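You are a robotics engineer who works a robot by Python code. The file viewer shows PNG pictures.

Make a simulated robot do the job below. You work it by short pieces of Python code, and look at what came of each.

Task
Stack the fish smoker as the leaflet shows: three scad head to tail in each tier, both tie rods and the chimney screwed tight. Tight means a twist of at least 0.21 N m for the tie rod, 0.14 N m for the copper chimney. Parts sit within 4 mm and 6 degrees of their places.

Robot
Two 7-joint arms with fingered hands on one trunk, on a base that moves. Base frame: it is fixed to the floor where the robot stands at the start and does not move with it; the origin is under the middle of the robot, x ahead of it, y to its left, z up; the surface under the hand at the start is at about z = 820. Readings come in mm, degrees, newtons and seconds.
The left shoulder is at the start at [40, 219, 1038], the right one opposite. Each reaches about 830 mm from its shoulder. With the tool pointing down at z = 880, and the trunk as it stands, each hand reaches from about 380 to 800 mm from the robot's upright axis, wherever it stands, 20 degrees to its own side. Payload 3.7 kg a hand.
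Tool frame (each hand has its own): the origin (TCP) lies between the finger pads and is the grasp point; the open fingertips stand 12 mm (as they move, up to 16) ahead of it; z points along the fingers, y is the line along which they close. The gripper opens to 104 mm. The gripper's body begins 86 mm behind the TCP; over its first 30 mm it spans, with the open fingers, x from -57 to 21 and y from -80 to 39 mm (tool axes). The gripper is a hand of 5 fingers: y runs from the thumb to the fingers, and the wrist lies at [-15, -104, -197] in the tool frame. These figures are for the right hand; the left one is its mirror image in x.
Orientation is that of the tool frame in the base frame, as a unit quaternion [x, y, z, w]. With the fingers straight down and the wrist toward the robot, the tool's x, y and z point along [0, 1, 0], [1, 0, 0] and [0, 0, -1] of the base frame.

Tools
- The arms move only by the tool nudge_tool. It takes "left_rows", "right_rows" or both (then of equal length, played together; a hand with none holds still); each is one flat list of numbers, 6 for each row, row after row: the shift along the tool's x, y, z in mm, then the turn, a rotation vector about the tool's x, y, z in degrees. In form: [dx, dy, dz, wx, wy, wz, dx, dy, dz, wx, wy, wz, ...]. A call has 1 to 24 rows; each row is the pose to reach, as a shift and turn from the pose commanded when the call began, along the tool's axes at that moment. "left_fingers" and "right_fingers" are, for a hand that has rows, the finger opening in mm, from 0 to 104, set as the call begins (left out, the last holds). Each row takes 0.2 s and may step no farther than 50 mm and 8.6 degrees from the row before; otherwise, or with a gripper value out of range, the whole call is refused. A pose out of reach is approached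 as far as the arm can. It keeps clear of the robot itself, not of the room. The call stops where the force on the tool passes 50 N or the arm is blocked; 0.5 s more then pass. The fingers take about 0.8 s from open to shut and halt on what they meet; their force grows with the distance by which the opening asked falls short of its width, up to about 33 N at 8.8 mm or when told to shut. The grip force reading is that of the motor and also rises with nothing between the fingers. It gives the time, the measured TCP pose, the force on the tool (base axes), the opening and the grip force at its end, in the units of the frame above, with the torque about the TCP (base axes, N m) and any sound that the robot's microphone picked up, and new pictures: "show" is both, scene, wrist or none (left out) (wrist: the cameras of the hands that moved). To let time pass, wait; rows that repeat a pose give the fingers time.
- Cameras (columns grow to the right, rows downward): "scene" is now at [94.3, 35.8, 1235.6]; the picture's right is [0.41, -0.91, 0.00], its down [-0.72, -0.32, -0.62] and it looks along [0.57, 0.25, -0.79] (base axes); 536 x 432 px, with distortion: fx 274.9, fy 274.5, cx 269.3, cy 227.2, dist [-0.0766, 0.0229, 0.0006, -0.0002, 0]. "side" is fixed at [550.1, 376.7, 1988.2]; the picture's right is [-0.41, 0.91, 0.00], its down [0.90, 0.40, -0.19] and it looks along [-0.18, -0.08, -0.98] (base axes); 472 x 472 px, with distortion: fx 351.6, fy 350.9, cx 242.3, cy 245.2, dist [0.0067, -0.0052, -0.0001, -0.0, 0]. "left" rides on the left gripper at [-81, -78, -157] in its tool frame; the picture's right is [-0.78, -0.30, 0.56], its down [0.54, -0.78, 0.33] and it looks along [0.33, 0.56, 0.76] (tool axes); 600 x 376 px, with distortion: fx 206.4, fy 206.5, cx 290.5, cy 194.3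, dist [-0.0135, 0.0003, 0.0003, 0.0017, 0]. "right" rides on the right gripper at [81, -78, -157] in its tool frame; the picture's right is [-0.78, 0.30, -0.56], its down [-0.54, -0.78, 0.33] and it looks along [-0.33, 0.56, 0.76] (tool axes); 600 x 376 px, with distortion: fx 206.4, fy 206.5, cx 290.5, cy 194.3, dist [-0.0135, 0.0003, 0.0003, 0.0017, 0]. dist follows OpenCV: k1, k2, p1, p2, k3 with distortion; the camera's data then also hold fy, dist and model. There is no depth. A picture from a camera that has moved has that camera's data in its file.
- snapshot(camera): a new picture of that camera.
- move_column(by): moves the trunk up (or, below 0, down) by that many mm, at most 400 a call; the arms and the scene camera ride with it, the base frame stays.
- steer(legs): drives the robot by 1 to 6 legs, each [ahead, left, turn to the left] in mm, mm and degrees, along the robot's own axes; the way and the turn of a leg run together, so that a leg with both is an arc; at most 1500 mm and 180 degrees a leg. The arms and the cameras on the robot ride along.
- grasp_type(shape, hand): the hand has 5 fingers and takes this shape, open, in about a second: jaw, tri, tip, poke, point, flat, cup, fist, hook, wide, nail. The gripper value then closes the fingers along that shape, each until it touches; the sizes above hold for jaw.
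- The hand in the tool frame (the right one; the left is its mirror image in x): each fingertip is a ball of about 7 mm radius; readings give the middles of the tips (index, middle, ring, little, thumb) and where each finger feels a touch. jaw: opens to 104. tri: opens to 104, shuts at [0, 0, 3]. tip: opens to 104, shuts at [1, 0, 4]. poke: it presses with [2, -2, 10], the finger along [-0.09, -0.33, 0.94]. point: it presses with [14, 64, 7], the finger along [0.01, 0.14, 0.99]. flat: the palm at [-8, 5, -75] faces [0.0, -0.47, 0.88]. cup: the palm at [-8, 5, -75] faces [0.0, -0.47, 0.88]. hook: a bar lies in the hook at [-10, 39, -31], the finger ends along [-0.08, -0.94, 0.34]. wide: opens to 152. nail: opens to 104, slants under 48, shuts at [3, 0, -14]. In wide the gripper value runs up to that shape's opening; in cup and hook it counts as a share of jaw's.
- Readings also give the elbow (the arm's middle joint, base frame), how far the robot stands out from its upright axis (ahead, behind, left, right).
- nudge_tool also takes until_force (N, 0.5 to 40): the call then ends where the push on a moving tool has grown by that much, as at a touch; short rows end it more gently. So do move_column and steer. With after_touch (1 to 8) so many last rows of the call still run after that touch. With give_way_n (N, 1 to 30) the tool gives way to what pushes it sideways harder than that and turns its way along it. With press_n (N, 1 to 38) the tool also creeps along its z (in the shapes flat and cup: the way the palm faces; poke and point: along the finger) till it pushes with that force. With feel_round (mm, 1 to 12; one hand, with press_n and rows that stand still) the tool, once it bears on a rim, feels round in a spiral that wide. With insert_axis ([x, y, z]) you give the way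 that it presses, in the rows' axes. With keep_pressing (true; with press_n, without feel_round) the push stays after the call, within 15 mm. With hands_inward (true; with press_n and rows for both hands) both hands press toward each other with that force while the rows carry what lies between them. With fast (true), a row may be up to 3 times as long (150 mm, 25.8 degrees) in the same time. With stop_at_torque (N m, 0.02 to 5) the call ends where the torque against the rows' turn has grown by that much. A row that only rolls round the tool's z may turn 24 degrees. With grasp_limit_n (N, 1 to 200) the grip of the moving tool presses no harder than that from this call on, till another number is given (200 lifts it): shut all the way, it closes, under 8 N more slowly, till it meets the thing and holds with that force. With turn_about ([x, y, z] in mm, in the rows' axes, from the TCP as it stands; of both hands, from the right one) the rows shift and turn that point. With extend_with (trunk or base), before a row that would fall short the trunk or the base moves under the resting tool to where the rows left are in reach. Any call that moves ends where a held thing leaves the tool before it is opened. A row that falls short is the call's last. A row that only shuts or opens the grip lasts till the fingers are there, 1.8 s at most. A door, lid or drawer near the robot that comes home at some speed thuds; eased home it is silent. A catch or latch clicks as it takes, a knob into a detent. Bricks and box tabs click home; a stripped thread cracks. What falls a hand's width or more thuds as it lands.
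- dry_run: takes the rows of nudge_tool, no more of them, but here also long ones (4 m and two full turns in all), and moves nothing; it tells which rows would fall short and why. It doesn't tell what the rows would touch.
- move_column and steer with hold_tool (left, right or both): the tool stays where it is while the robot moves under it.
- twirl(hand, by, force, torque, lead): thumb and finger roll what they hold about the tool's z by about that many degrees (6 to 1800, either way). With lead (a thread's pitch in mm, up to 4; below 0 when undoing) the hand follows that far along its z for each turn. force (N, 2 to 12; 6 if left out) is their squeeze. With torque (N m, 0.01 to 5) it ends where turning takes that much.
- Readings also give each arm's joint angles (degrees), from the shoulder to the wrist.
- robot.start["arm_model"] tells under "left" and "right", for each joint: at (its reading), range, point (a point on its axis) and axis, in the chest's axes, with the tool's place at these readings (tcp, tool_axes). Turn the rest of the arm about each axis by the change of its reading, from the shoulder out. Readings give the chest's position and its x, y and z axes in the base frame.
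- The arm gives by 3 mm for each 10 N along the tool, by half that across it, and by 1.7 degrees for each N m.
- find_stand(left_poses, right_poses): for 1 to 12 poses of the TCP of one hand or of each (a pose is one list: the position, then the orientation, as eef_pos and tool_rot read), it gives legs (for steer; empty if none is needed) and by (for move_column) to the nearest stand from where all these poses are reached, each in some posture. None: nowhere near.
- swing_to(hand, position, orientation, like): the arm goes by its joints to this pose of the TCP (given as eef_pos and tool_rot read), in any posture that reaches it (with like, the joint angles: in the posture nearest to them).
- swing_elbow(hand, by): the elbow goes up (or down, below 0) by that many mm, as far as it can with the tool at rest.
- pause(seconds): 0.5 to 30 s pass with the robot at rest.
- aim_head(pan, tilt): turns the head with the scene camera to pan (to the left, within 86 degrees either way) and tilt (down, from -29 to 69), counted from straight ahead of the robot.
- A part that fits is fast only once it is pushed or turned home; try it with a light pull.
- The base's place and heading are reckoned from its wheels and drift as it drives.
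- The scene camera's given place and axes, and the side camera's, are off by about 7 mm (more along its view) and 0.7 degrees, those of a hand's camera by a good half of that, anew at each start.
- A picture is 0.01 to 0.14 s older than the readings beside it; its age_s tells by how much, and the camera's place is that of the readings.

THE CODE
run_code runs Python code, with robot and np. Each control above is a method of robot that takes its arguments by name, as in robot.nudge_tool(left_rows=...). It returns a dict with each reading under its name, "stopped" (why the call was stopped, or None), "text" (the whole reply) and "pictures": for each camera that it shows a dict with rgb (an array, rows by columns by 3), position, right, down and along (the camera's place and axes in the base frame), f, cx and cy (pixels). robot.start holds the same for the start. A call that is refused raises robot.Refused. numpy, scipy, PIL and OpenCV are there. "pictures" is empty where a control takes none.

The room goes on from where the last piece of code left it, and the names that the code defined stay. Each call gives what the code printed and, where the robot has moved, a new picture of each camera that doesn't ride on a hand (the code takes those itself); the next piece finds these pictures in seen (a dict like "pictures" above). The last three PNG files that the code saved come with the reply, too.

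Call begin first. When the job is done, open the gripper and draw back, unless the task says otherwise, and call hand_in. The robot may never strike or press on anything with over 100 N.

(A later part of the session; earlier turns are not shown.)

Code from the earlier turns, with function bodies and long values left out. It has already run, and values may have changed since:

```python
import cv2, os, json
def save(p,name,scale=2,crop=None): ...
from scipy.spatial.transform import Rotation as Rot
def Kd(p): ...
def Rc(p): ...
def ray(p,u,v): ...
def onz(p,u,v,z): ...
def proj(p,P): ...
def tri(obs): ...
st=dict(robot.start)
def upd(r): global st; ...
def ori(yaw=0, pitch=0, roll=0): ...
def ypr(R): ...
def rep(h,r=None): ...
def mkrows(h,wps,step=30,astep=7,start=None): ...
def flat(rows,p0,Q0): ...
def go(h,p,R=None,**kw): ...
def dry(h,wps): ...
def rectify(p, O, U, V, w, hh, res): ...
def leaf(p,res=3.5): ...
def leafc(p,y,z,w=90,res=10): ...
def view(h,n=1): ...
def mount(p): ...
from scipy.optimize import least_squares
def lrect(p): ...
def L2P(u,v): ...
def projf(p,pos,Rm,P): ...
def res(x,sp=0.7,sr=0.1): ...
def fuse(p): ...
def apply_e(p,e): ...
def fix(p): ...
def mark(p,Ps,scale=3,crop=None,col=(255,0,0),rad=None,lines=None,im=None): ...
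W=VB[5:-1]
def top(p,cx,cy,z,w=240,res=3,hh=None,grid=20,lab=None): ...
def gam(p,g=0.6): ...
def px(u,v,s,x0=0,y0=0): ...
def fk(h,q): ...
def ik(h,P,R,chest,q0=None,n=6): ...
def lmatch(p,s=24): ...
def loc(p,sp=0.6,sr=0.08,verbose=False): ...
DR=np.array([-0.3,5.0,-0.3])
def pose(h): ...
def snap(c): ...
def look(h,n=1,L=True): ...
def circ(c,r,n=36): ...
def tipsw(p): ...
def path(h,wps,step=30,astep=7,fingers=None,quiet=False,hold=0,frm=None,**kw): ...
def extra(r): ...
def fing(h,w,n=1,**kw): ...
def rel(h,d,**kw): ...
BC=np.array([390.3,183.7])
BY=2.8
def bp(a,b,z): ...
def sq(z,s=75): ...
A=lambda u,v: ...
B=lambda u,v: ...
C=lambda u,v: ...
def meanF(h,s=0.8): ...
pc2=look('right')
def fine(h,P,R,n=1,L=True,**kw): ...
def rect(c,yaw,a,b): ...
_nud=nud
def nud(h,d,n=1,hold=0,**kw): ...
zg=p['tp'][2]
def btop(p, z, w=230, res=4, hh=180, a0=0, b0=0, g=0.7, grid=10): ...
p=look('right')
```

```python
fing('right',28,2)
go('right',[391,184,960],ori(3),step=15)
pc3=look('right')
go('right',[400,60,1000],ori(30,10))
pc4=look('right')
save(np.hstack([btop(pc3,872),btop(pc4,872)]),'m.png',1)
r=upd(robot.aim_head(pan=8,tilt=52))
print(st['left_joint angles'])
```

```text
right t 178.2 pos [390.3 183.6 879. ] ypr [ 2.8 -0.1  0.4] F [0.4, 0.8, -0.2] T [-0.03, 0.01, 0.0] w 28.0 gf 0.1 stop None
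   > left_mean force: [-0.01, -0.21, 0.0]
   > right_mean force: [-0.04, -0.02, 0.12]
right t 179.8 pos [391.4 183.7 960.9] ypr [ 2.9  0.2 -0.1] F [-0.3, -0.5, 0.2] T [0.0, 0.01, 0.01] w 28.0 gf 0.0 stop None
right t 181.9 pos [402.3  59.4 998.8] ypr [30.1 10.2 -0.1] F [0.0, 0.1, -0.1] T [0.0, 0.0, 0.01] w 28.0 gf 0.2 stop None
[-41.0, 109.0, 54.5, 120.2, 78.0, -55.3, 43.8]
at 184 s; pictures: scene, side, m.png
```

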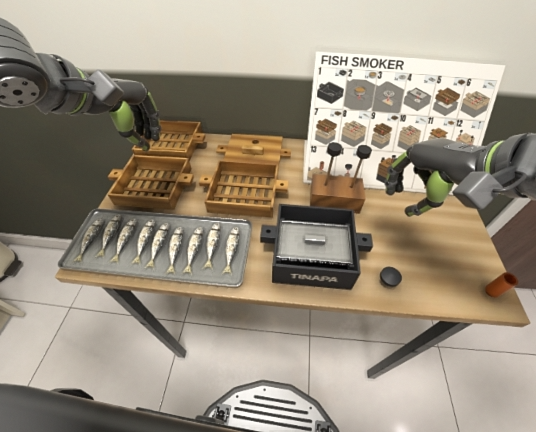

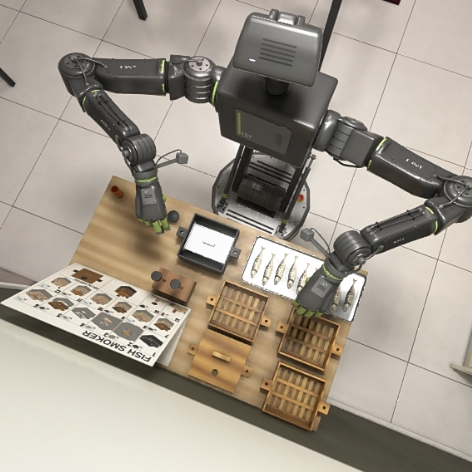

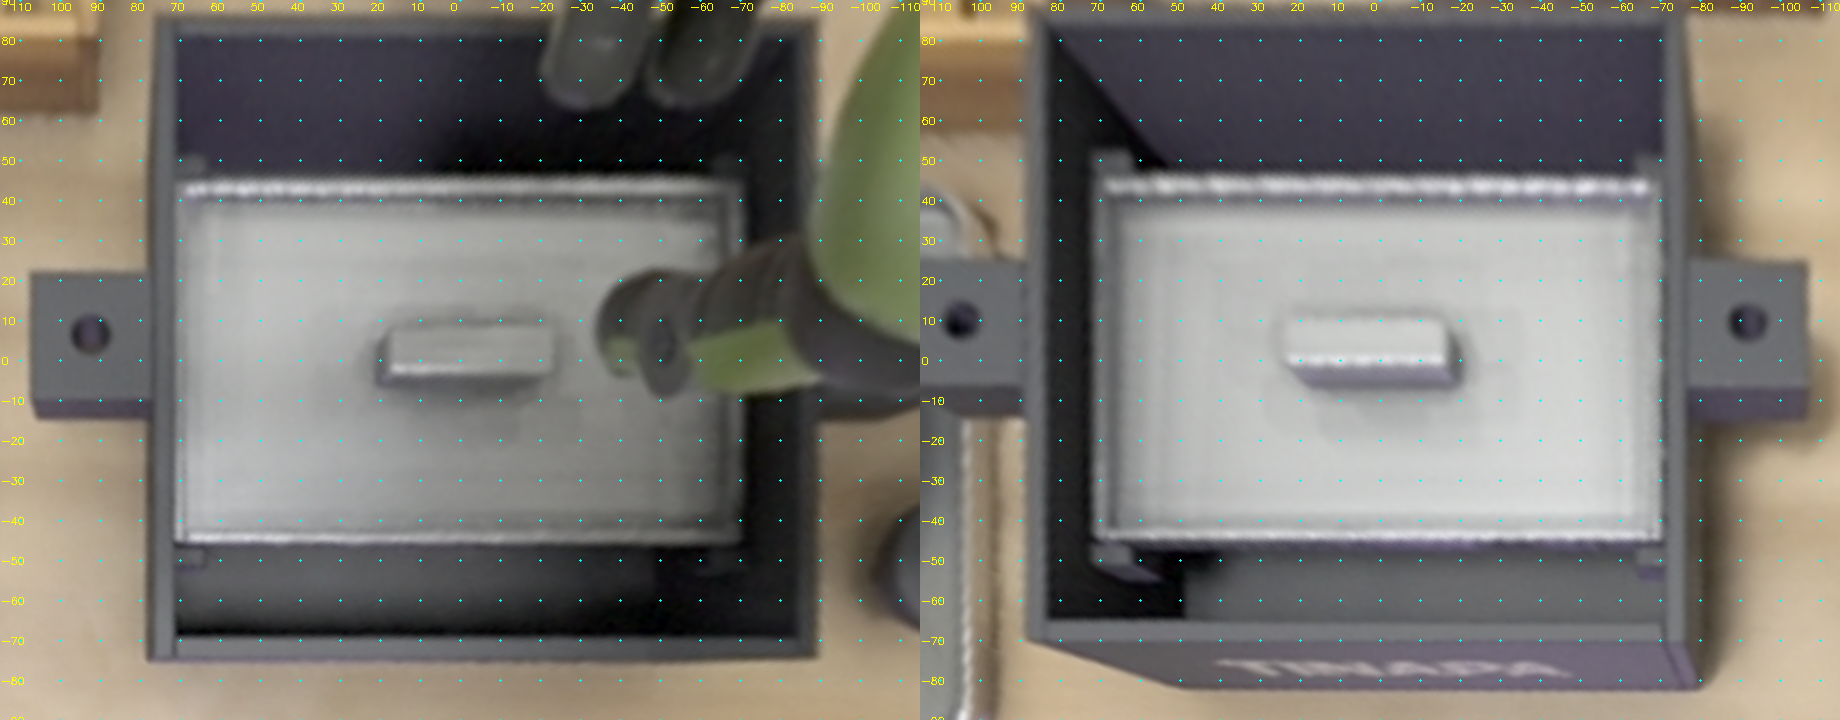

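```python
go('right',[420,-60,1020],ori(20,10))
r=upd(robot.grasp_type(shape='tri',hand='left'))
go('left',[420,500,1050],ori(0,12),fingers=30)
P=np.array([440,480,1020.]);R=ori(3,12)
e,q,el=ik('left',P,R,np.array(st['chest position']),q0=[80,45,-70,110,60,-80,70],n=1);print(e,q,el)
r=upd(robot.swing_to(hand='left',position=list(map(float,P-DR)),orientation=list(map(float,R.as_quat())),like=list(map(float,q))));rep('left');print(st['left_joint angles'],st['left_elbow']);extra(r)
```

```text
right t 185.7 pos [ 417.1  -59.  1020.7] ypr [20.2  9.8  0.1] F [-0.4, -0.2, 0.5] T [0.02, -0.03, -0.01] w 28.0 gf 0.2 stop None
left t 187.5 pos [ 421.4  502.  1050.5] ypr [ 0.  12.3  0.1] F [0.2, 0.1, -0.5] T [-0.01, 0.02, 0.02] w 45.3 gf 0.0 stop None
0.005311863346387796 [ 96.1  70.1 -77.7 127.8  60.  -78.7  61.9] [ 134.7  722.7 1122.5]
left t 192.5 pos [ 440.7  479.7 1019.8] ypr [ 2.7 11.7  0.1] F [-0.6, -0.4, -0.3] T [-0.01, -0.04, -0.03] w 28.2 gf 0.0 stop None
[88.2, 68.7, -70.5, 128.8, 57.5, -81.1, 62.0] [143.1, 723.8, 1118.6]
at 193 s; pictures: scene, side
```

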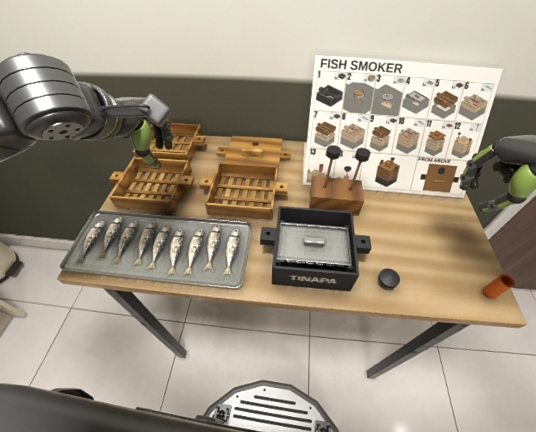

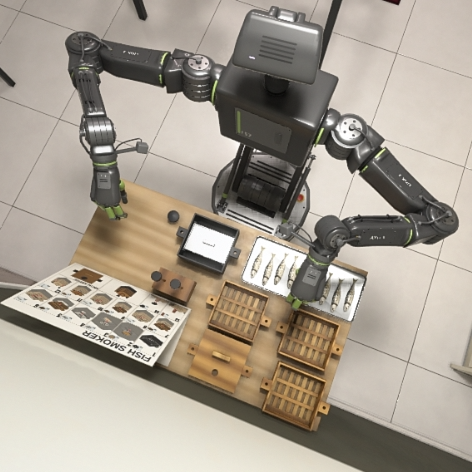

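```python
for pit in (10,20):
    dry('left',[([472,356,900],ori(3,pit)),([472,356,852],ori(3,pit)),([472,356,960],ori(3,pit)),(bp(-72.5,0,960),ori(3,pit)),(bp(-72.5,0,920),ori(3,pit)),(bp(-72.5,0,1030),ori(3,pit))])
```

```text
every row is in reach
left fingertips at the last pose, as now bent (base frame): [[342.0, 168.0, 1030.0], [341.0, 185.0, 1030.0], [301.0, 199.0, 1084.0], [298.0, 210.0, 1090.0], [297.0, 174.0, 1023.0]]
every row is in reach
left fingertips at the last pose, as now bent (base frame): [[341.0, 168.0, 1034.0], [341.0, 185.0, 1034.0], [292.0, 198.0, 1080.0], [288.0, 209.0, 1085.0], [299.0, 174.0, 1019.0]]
at 193 s; pictures: scene, side
```

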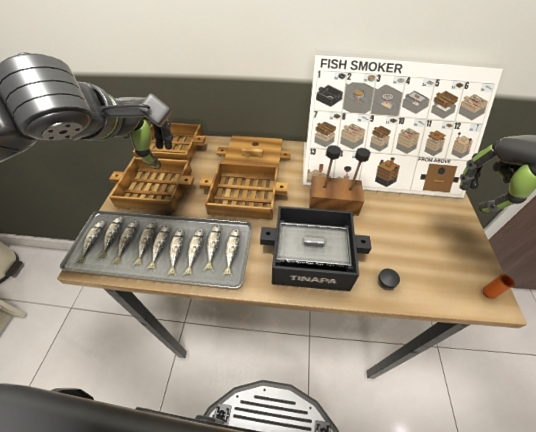

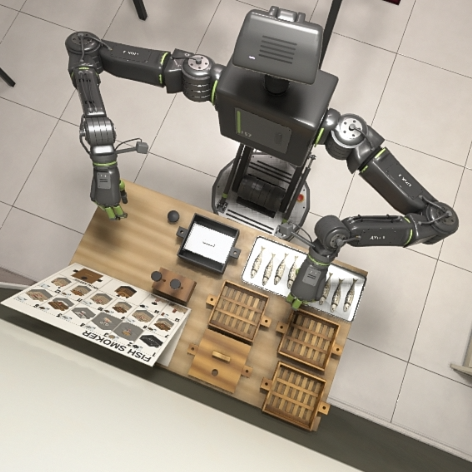

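```python
def fp(c,yaw,a,b,z):
    cs,s=np.cos(np.radians(yaw)),np.sin(np.radians(yaw));return np.array([c[0]+cs*a-s*b,c[1]+s*a+cs*b,z])
def tier_lines(c,yaw,z):
    f=lambda a,b:fp(c,yaw,a,b,z)
    return [[f(75,77),f(75,-77),f(-75,-77),f(-75,77),f(75,77)],circ(f(0,92),4.3),circ(f(0,-92),4.3),[f(15,77),f(15,106),f(-15,106),f(-15,77)],[f(15,-77),f(15,-106),f(-15,-106),f(-15,-77)]]
T1=(np.array([545.0,359.9]),2.8)
G1=fp(*T1,-72.5,0,852)
go('left',G1+[0,0,70],ori(2.8,10),hold=1)
p=fine('left',G1+[0,0,30],ori(2.8,10));print(p.get('e'))
save(mark(p,tipsw(p),4,(200,60,520,330),rad=7,lines=tier_lines(*T1,860)),'m.png',1)
s=loc(fix(snap('scene')),3,0.3,True)
save(mark(s,[],6,(90,110,380,300),lines=tier_lines(*T1,860)+tier_lines(BC,BY,889)),'m2.png',1)
```

```text
left t 194.5 pos [473.2 356.4 921.2] ypr [ 3.2 10.1  0. ] F [0.0, -0.5, -0.3] T [0.05, 0.01, 0.0] w 28.2 gf 0.1 stop None
at [472.5 356.2 882.1] [ 2.8 10.   0.1]
None
240 [-0.1, -1.88, 2.32, 0.1, 0.14, 0.12]
at 196 s; pictures: scene, side, m.png, m2.png
```

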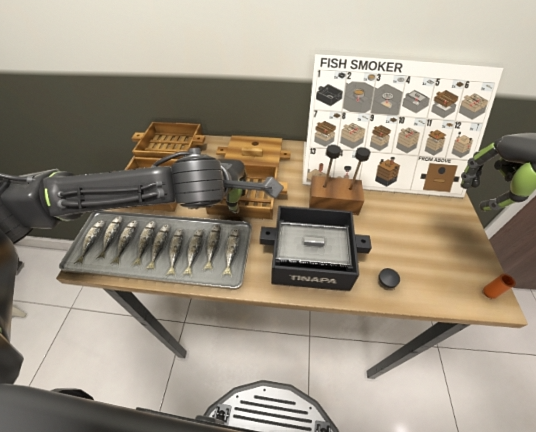

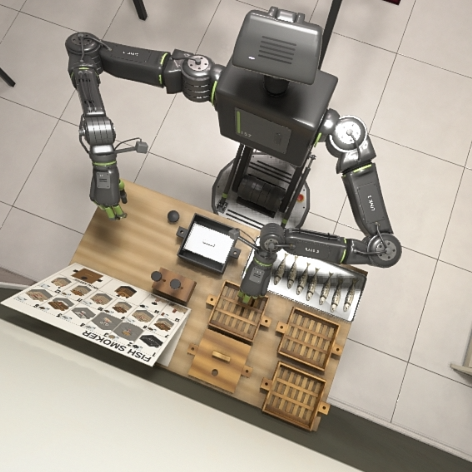

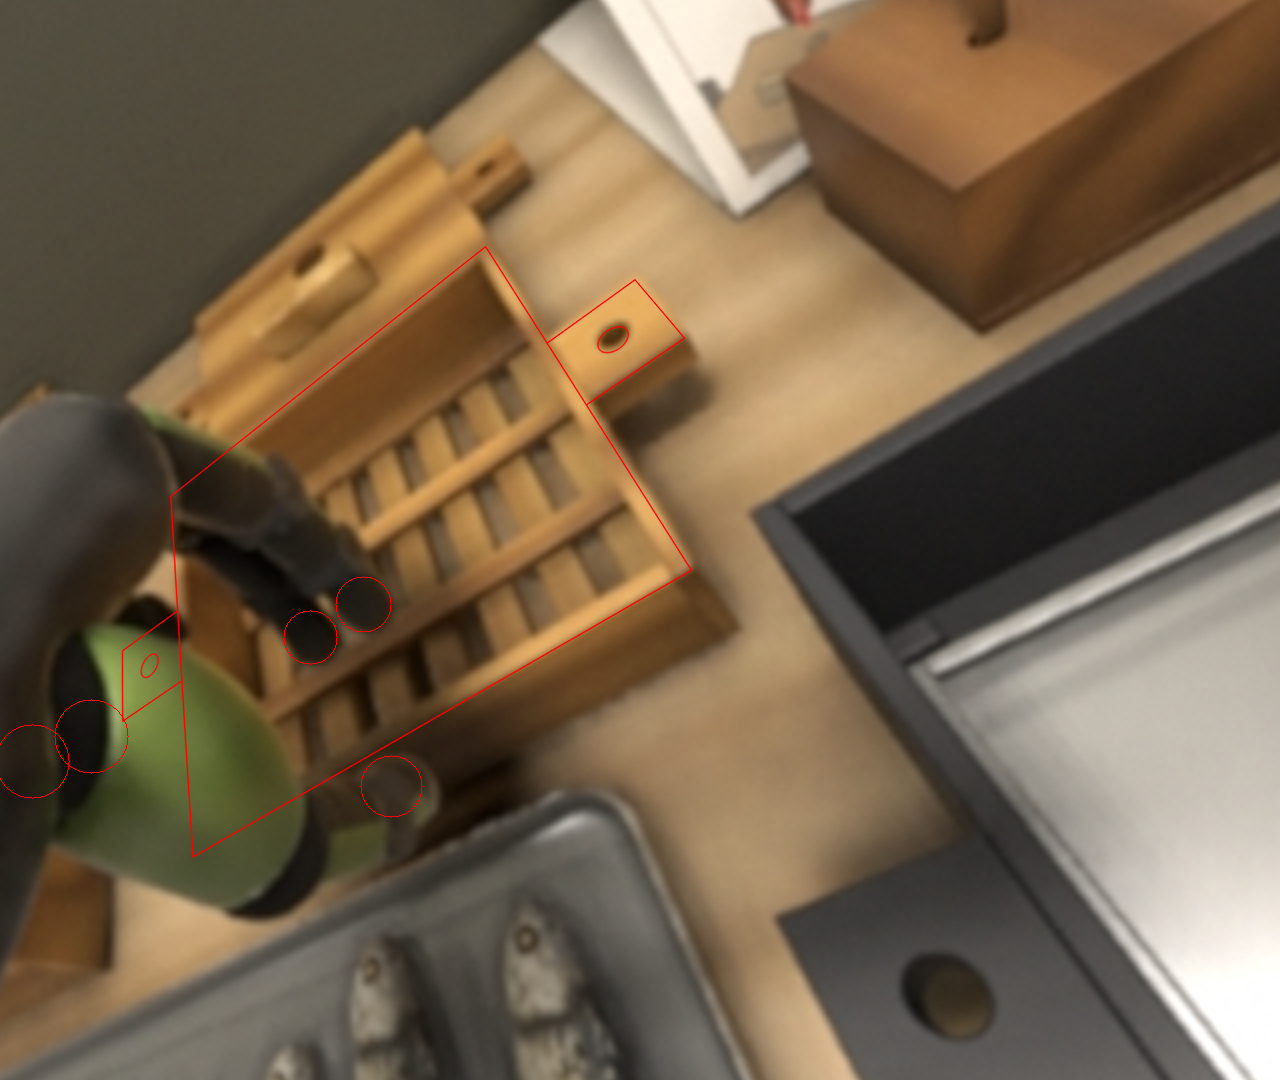

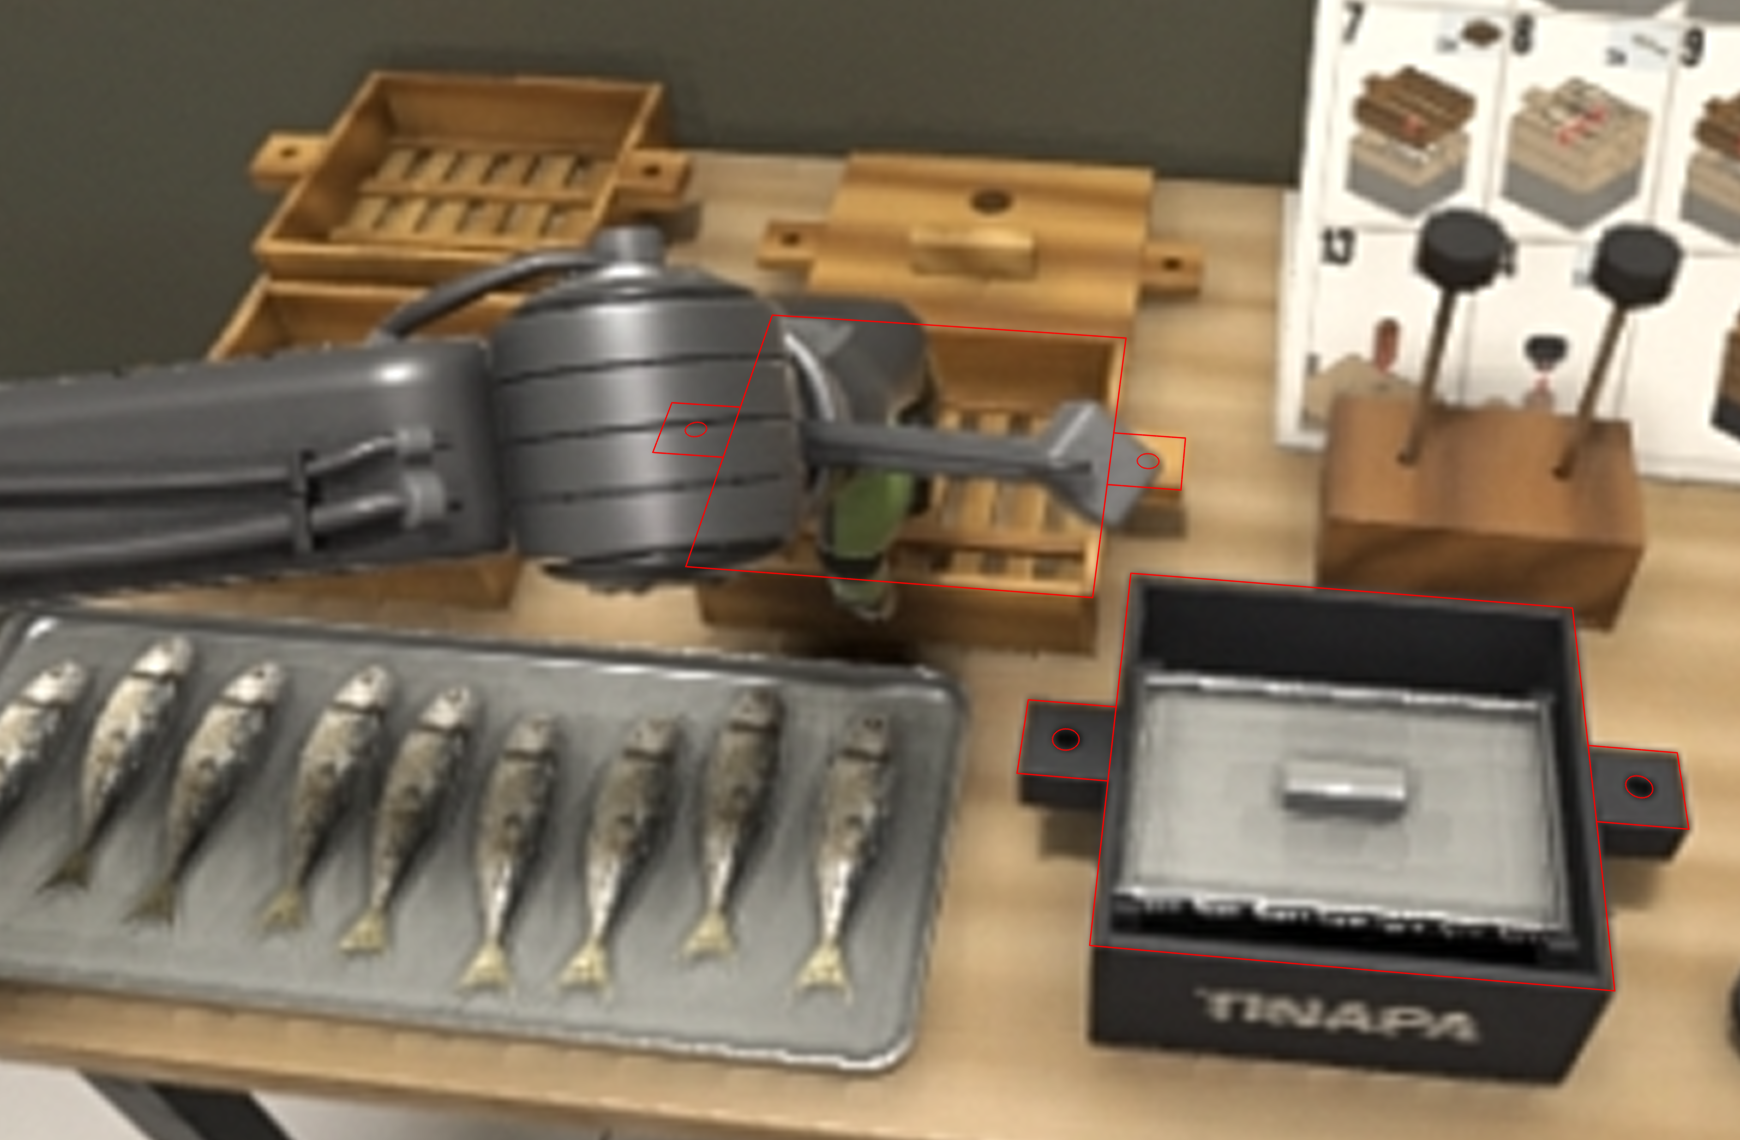

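```python
go('left',G1+[-0.5,0,-1],ori(2.8,10),frm=p,step=8,fingers=22,until_force=4)
fing('left',0,4,grasp_limit_n=200);print(st['left_fingertips'])
p0_=look('left')
nud('left',[0,0,12],6,2);rep('left');print(meanF('left'))
p=look('left')
dz=p['tp'][2]-p0_['tp'][2]
save(np.hstack([mark(p0_,[],4,(250,80,470,330),lines=tier_lines(*T1,860)),mark(p,[],4,(250,80,470,330),lines=tier_lines(*T1,860+dz))]),'m.png',1)
```

```text
left t 198.2 pos [473.2 357.3 851.5] ypr [ 2.8 10.  -0.2] F [0.0, -0.6, -0.5] T [-0.01, 0.02, -0.03] w 21.5 gf 0.0 stop None
left t 200.1 pos [473.1 357.6 851.3] ypr [ 2.8 10.  -0.2] F [-0.5, -0.4, 0.4] T [0.02, -0.02, 0.02] w 0.2 gf 33.5 stop None
   > left_mean force: [0.05, 0.01, 0.21]
   > left_touch: [[-7.6, 2.4, 2.6], [8.2, 3.4, 2.6], -, -, [-0.3, -1.5, 2.5]]
   > right_mean force: [-0.02, 0.07, -0.01]
[[-7.4, 6.8, 3.7], [7.9, 7.0, 3.5], [25.0, -6.9, -62.8], [36.0, -8.0, -68.4], [0.1, -6.4, 1.9]]
left t 202.2 pos [472.9 356.6 865. ] ypr [ 2.7 10.1 -0.2] F [0.5, 0.1, -2.0] T [0.02, 0.08, 0.02] w 0.0 gf 32.5 stop None
[-0.3 -0.3 -1.1]
at 204 s; pictures: scene, side, m.png
```

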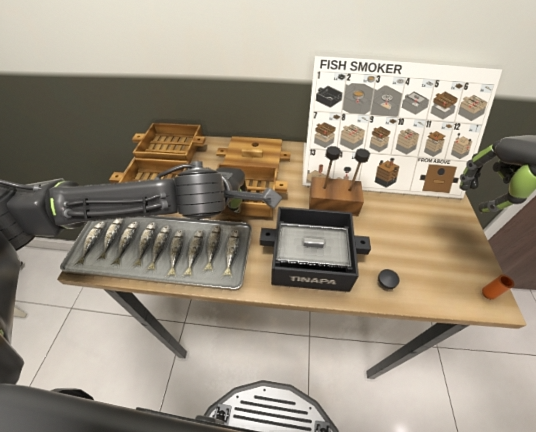

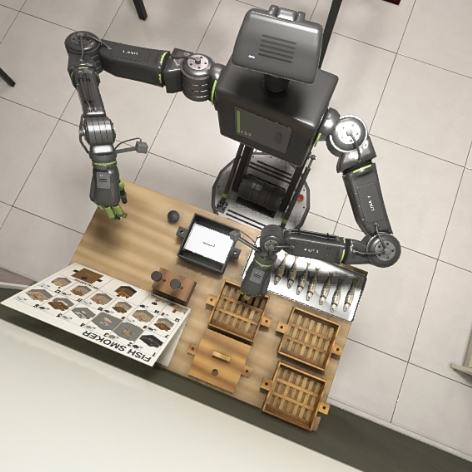

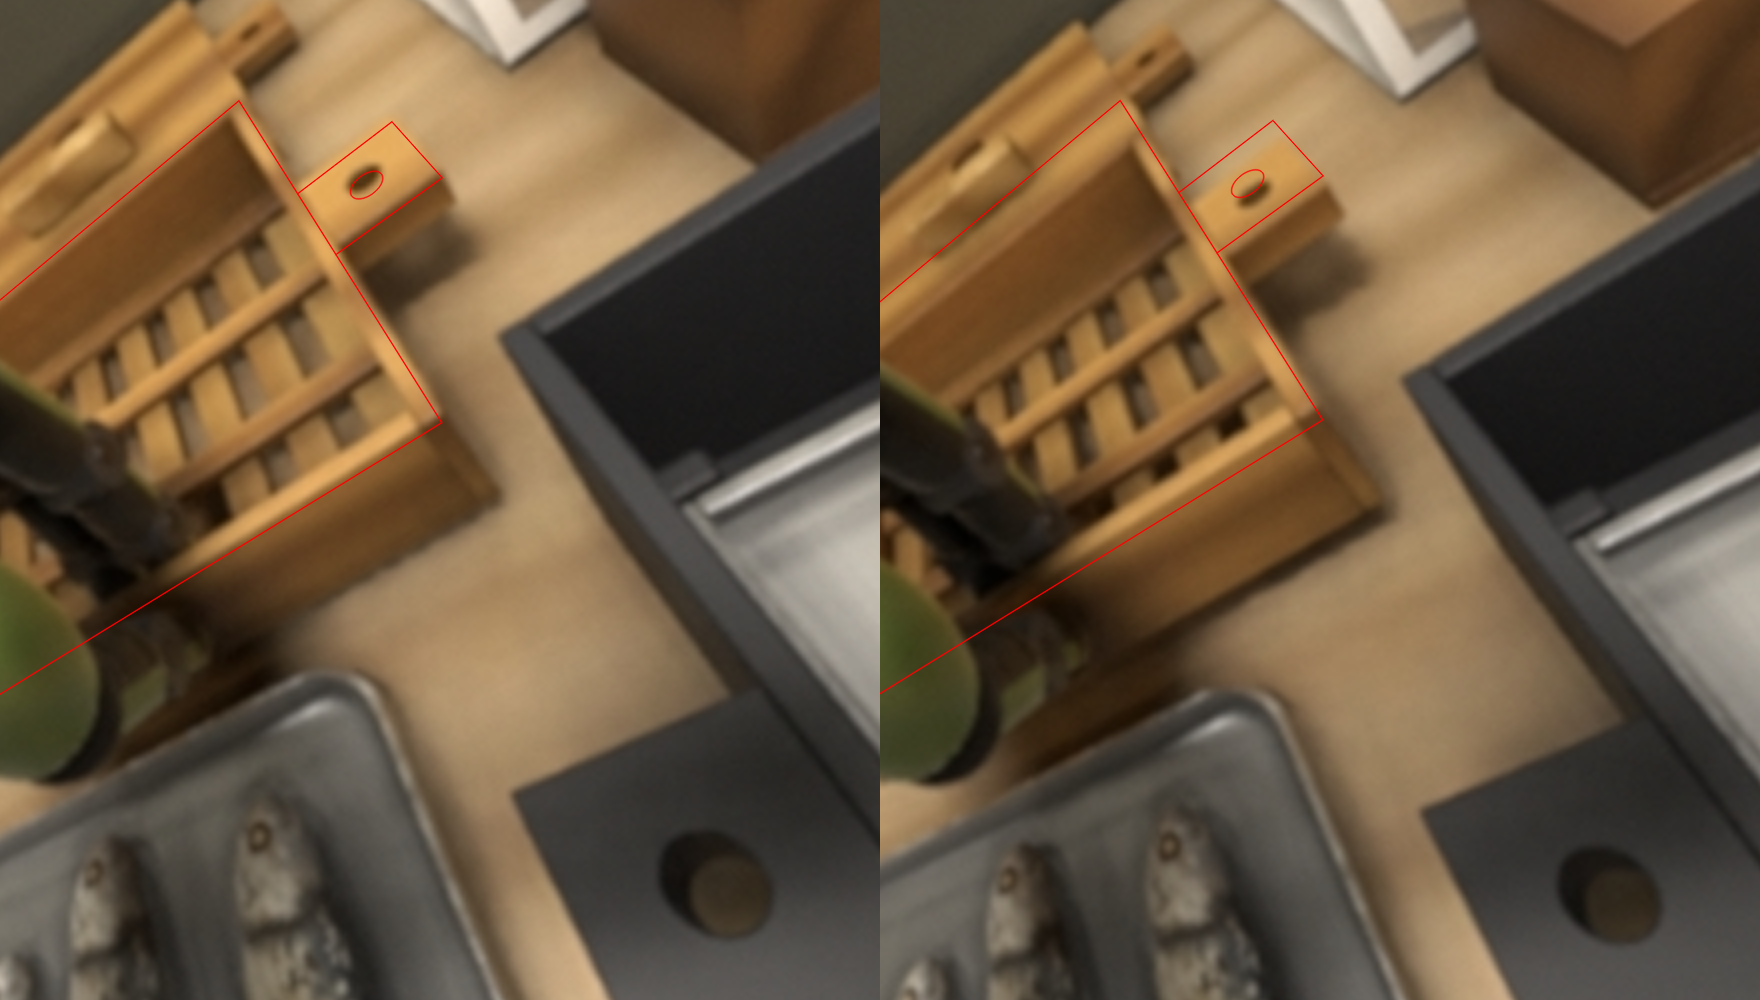

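```python
go('left',p['tp']+[0,0,8],ori(2.8,16),frm=p,step=2,astep=1.5,hold=2);print(meanF('left'),st['left_wrist_torque'])
p=look('left')
def tier_lines3(P,R,full=True):
    f=lambda a,b,z=0:P+R.apply([a,b,z])
    cc=lambda b:P+R.apply(circ([0,b,0],4.3))
    L=[[f(75,77),f(75,-77),f(-75,-77),f(-75,77),f(75,77)],cc(92),cc(-92),[f(15,77),f(15,106),f(-15,106),f(-15,77)],[f(15,-77),f(15,-106),f(-15,-106),f(-15,-77)]]
    if full: L+=[[f(-75,77),f(-75,77,-36),f(-75,-77,-36),f(-75,-77)],[f(-75,-77,-36),f(75,-77,-36),f(75,-77)]]
    return L
TP0=np.array([*T1[0],860]);TR0=Rot.from_euler('z',T1[1],degrees=True)
inh=(p0_['tR'].inv().apply(TP0-p0_['tp']),p0_['tR'].inv()*TR0)
def held(p,inh): return p['tp']+p['tR'].apply(inh[0]),p['tR']*inh[1]
go('right',[420,130,990],ori(60,25),quiet=True);q=look('right')
save(np.hstack([mark(p,[],4,(250,80,470,330),lines=tier_lines3(*held(p,inh)))]),'m.png',1)
save(mark(q,[],3),'m2.png',1)
```

```text
left t 204.8 pos [472.2 356.7 870.8] ypr [ 2.7 15.9 -0.3] F [0.4, -0.1, -1.7] T [0.01, 0.13, -0.01] w 0.0 gf 33.4 stop None
   > left_mean force: [-0.03, 0.27, -1.37]
   > left_touch: [[-9.0, 3.6, 3.0], [8.2, 3.6, 2.8], -, -, [-0.3, -2.3, 2.6]]
   > right_mean force: [-0.33, 0.09, -0.15]
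[-0.1 -0.1 -1.5] [0.0, 0.1, -0.02]
   > left_touch: [[-9.0, 3.8, 3.4], [9.7, 3.6, 2.7], -, -, [-0.1, -1.8, 2.9]]
at 209 s; pictures: scene, side, m.png, m2.png
```

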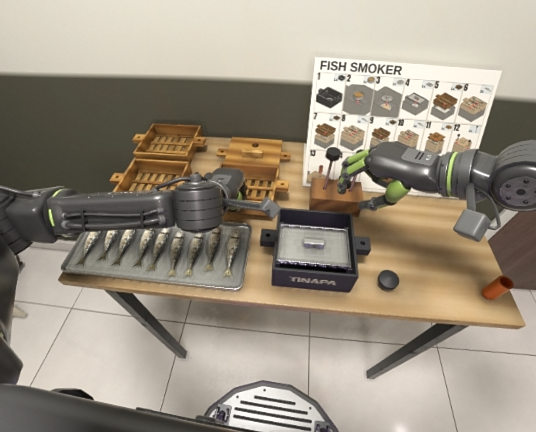

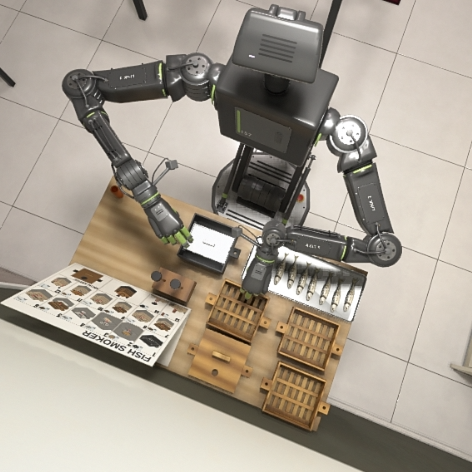

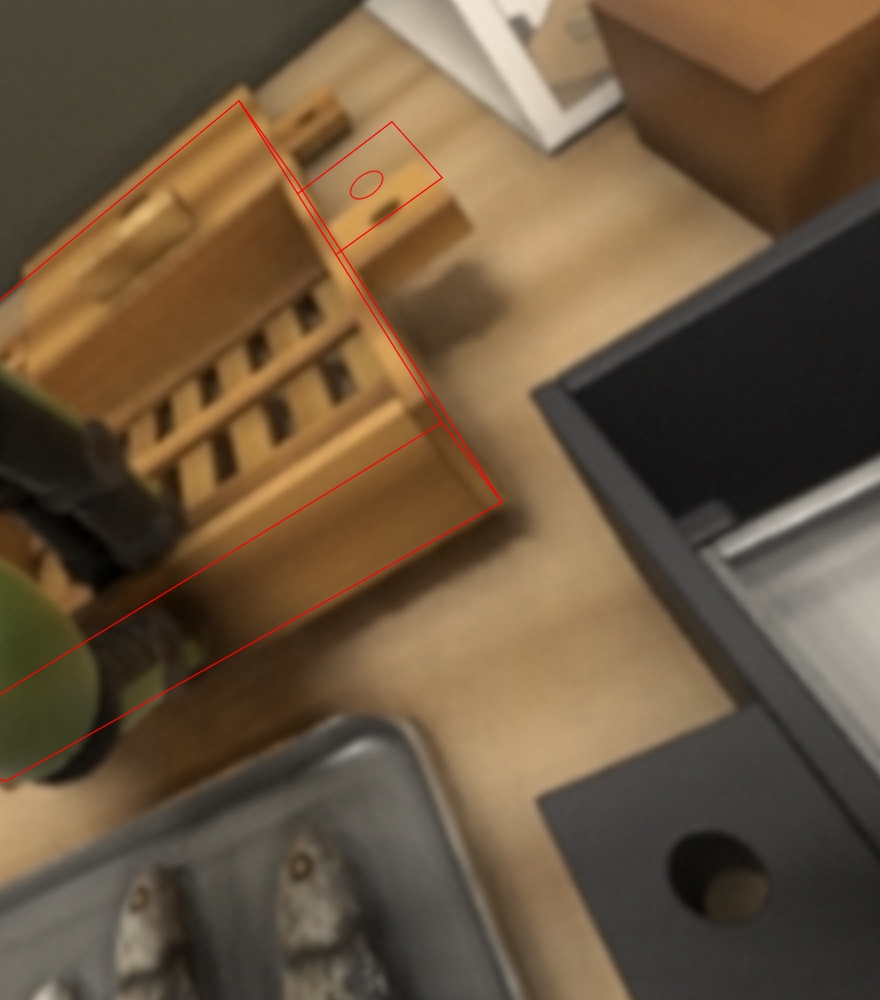

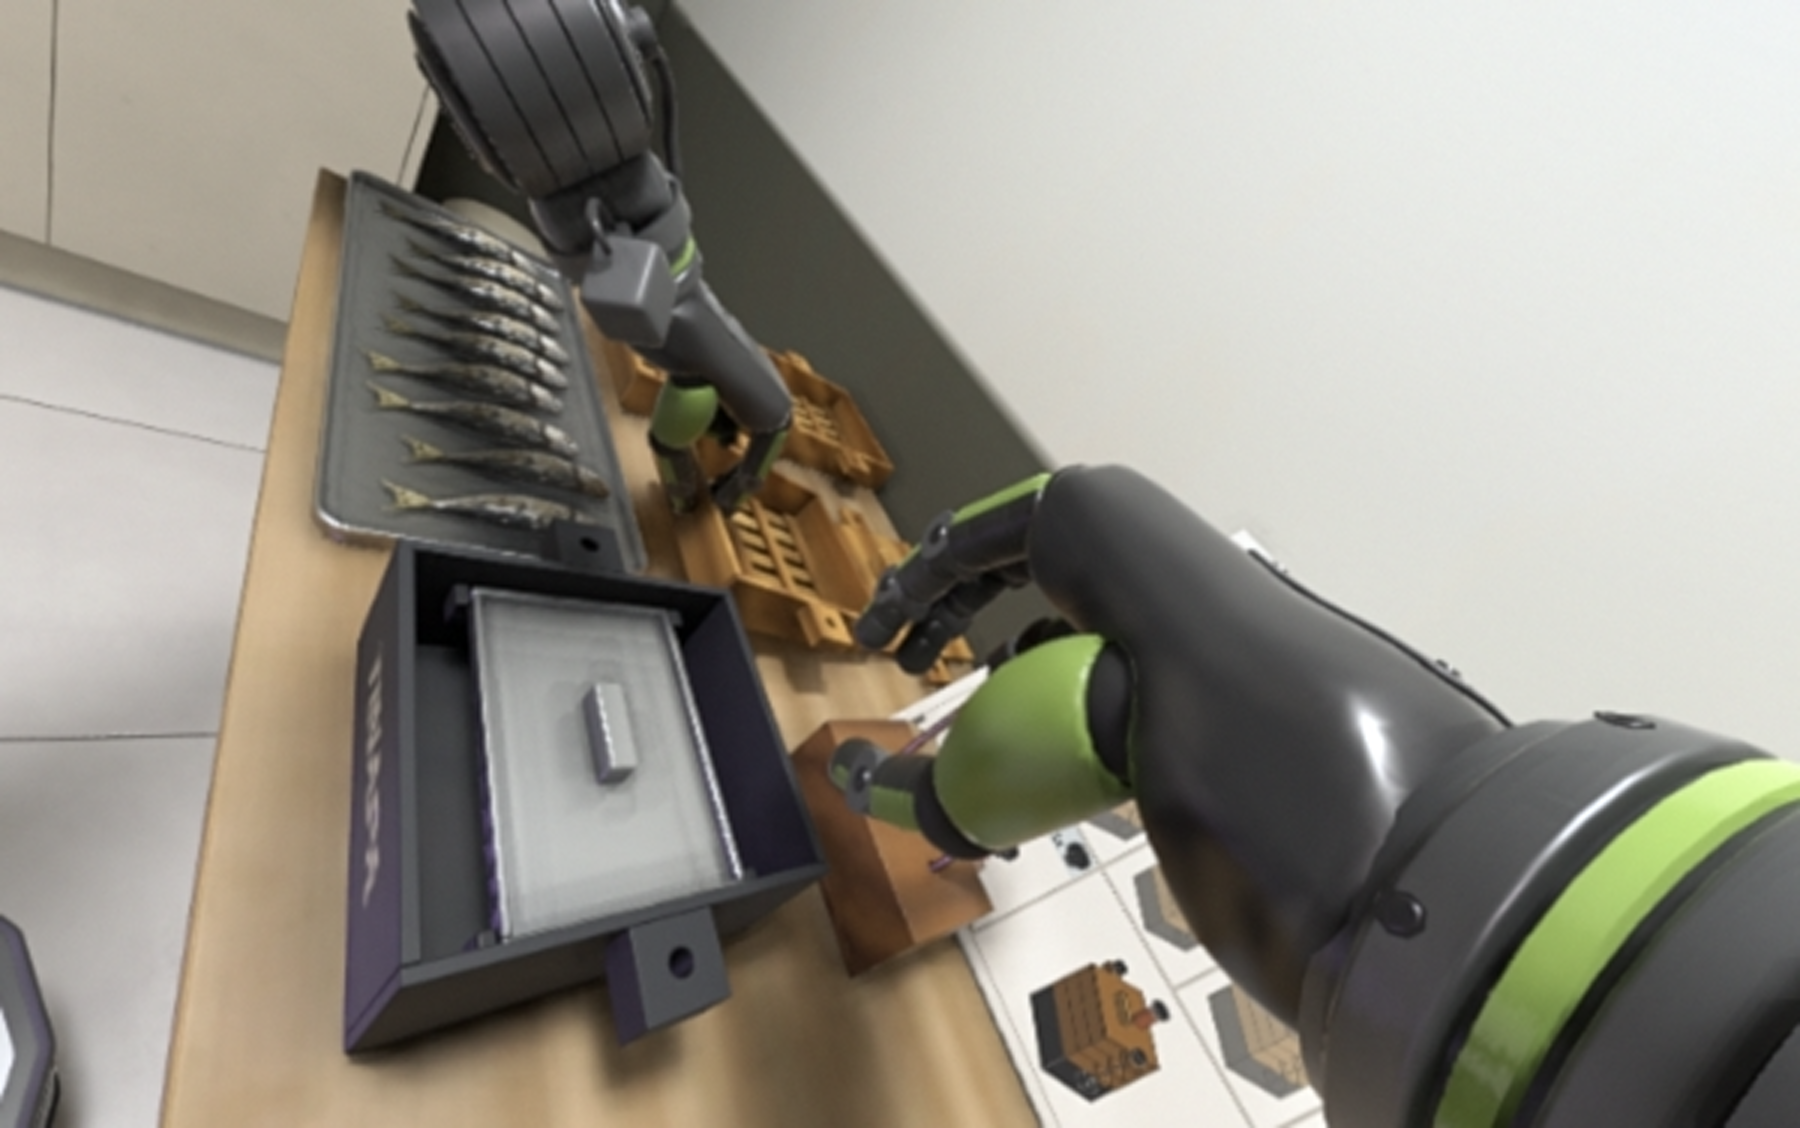

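```python
go('right',[400,100,1000],ori(50,20),quiet=True)
pA=p
nud('left',[0,0,15],6,2);print(meanF('left'),st['left_wrist_torque'],st['left_fingertips'])
p=look('left');upd(robot.pause(seconds=3));p2_=look('left');q=look('right')
save(np.hstack([mark(v,[],3,(250,80,470,330),lines=tier_lines3(*held(v,inh),False)) for v in (pA,p,p2_)]),'m.png',1)
save(mark(q,[],6,(150,80,350,280)),'m2.png',1)
```

```text
> left_touch: [[-9.8, 2.7, 3.5], [8.9, 3.5, 3.1], -, -, [0.3, -0.9, 3.1]]
[-0.1  0.4 -1.5] [-0.01, 0.08, 0.01] [[-9.2, 6.8, 4.2], [8.4, 7.7, 4.0], [24.3, -3.6, -65.1], [36.6, -6.1, -70.6], [-1.2, -5.6, 2.7]]
at 217 s; pictures: scene, side, m.png, m2.png
```

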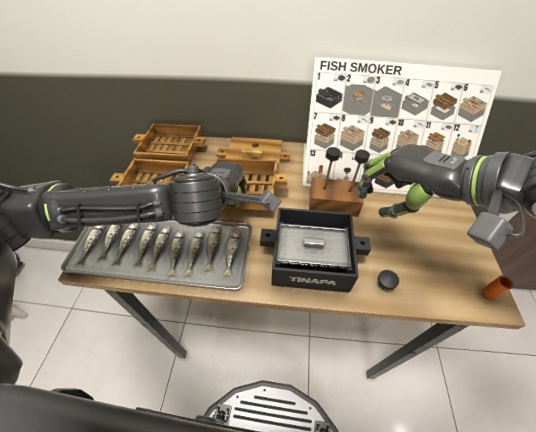

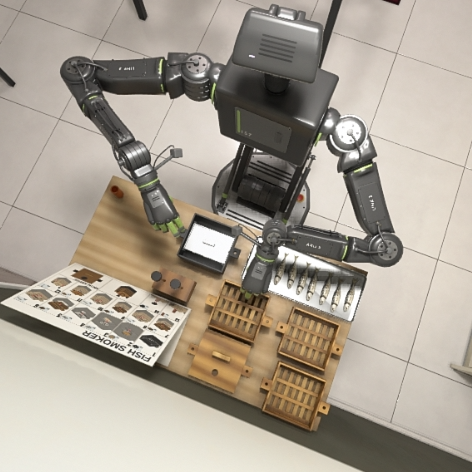

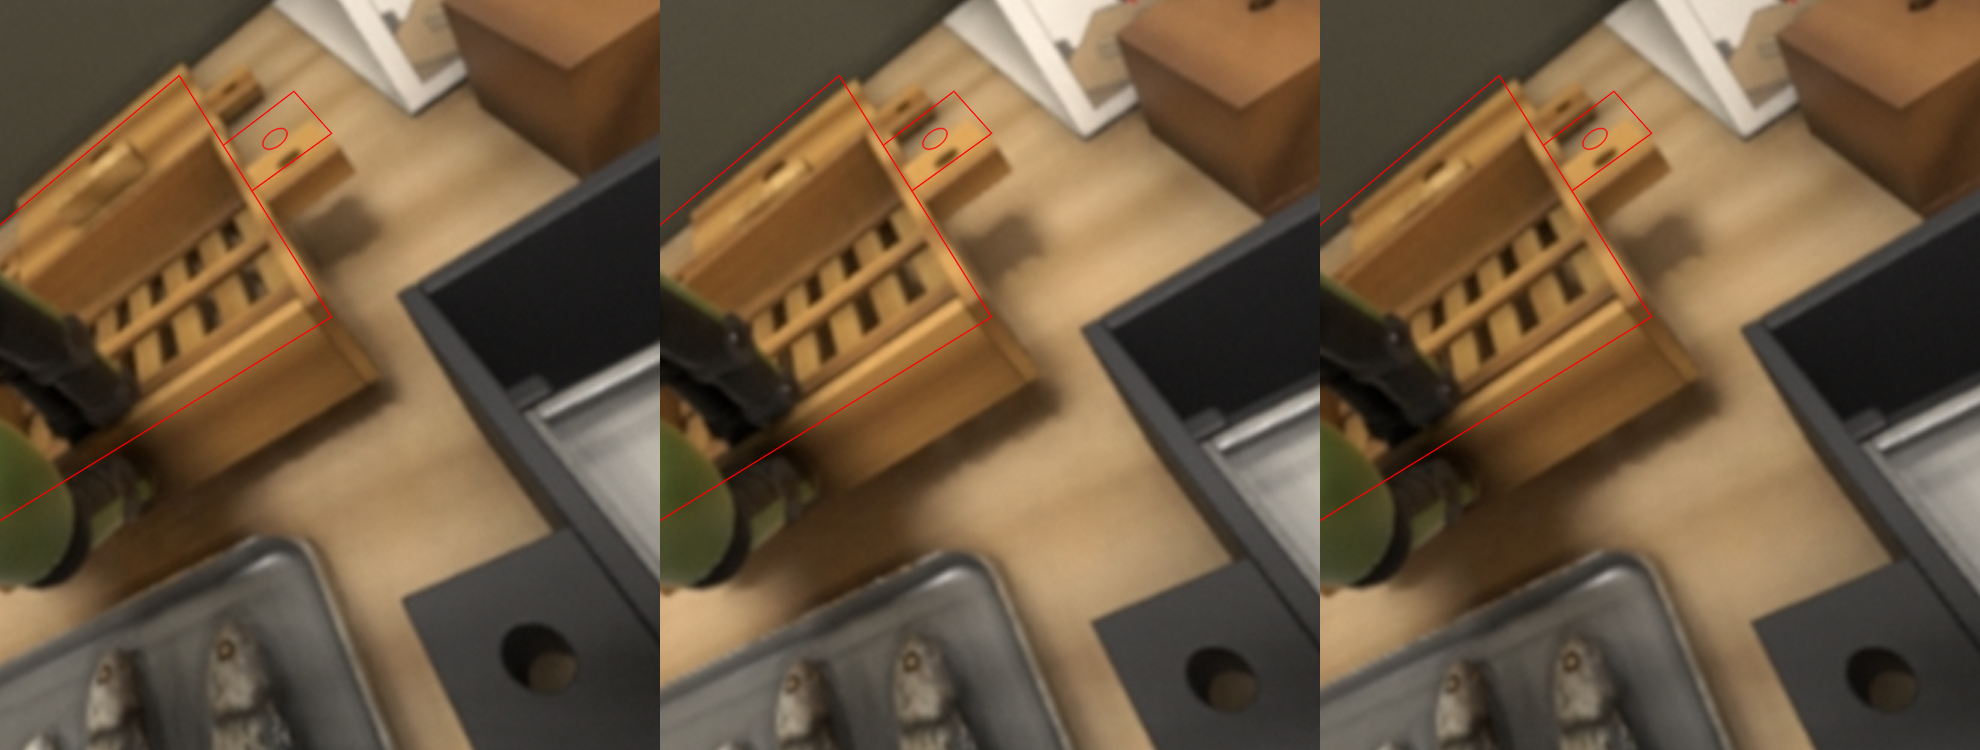

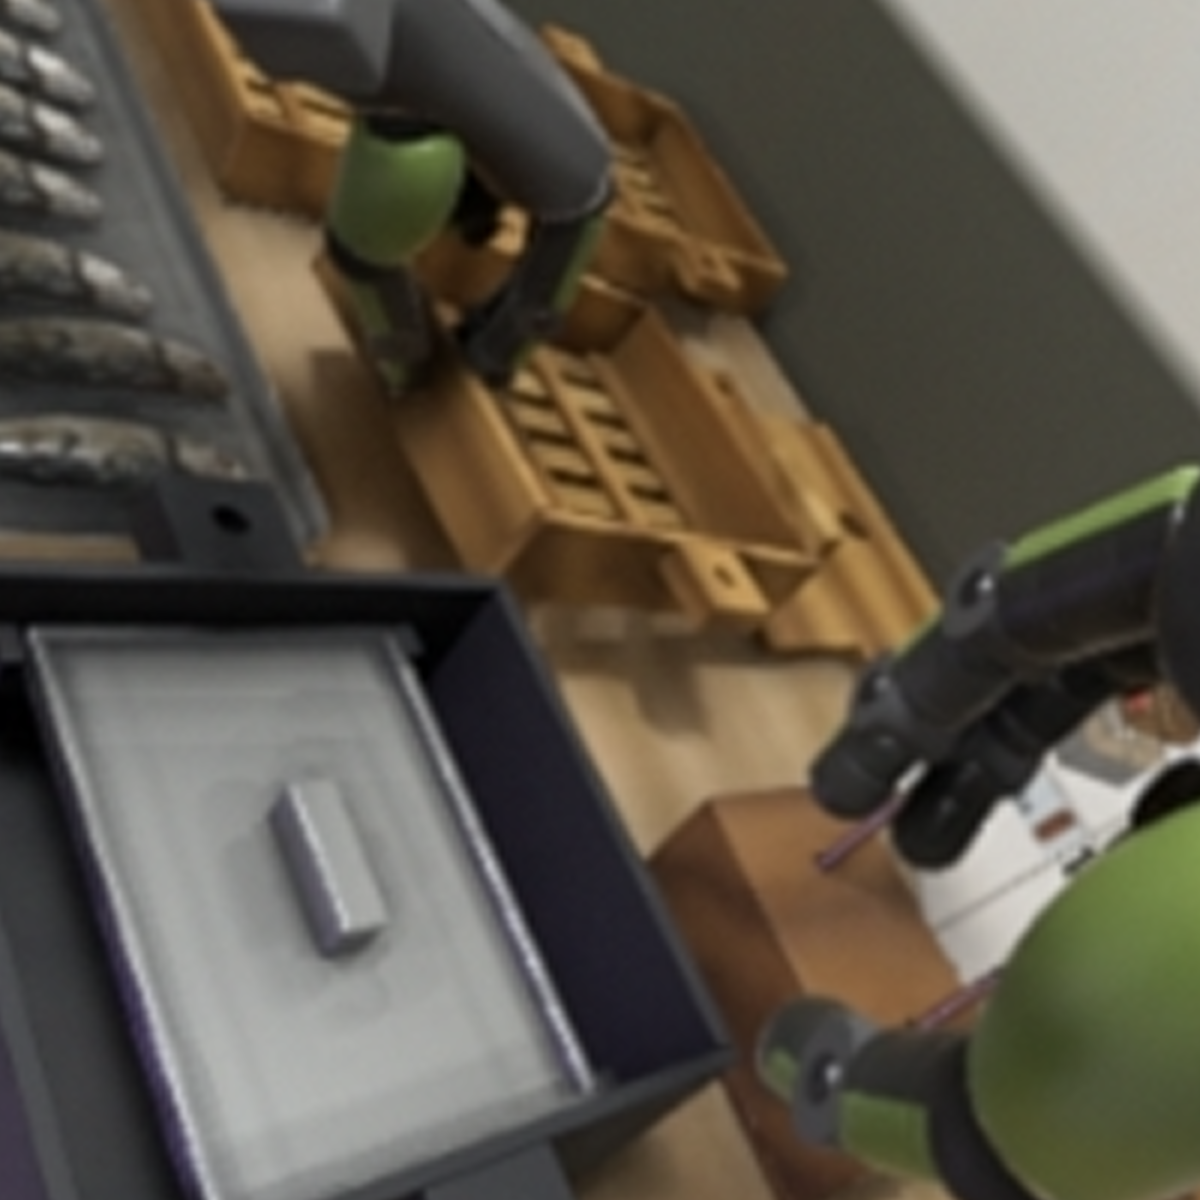

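```python
def pnp(ob,P0,R0_,wt=None):
    def f(x):
        R=Rot.from_rotvec(x[3:],degrees=True)*R0_
        return np.concatenate([proj(c,P0+x[:3]+R.apply(m))[0]-np.array([u,v]) for m,(c,u,v) in ob]+[x*0.01])
    s=least_squares(f,np.zeros(6));x=s.x
    print('res',s.fun[:-6].round(1));return P0+x[:3],Rot.from_rotvec(x[3:],degrees=True)*R0_
A=lambda u,v:(p2_,*px(u,v,3,250,80));B=lambda u,v:(q,*px(u,v,6,150,80))
ob=[([0,-92,0],A(285,157)),([-75,-77,0],A(312,303)),([75,-77,0],A(213,130)),([-15,-106,0],A(333,140)),([0,-92,0],B(723,575)),([-75,-77,0],B(548,512)),([75,-77,0],B(815,560)),([75,77,0],B(650,310)),([-75,-77,-36],A(379,378)),([-75,-77,-36],B(503,577))]
Pt,Rt=pnp(ob,*held(p2_,inh));print(Pt,Rt.as_euler('ZYX',degrees=True))
print(Rt.inv().apply(tri([A(379,378),B(503,577)])[0]-Pt))
inh1=(p2_['tR'].inv().apply(Pt-p2_['tp']),p2_['tR'].inv()*Rt);print(inh1[0],inh[0])
save(np.hstack([mark(p2_,[],4,(250,80,470,330),lines=tier_lines3(Pt,Rt)),mark(q,[],5,(150,80,350,280),lines=tier_lines3(Pt,Rt))]),'m.png',1)
```

```text
res [-0.7  0.3 -0.  -2.3 -0.7 -1.9 -0.2  1.6 -0.5  0.2 -1.  -0.4  0.4  1.6 -0.9  0.3 -0.5 -0.7 -4.6  1.9]
[545.6 362.  887.8] [ 2.9  7.8 -2.5]
[-75.  -78.4 -30.4]
[ 0.7 70.7 18.2] [-0.3 72.7  4.1]
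at 217 s; pictures: m.png
```

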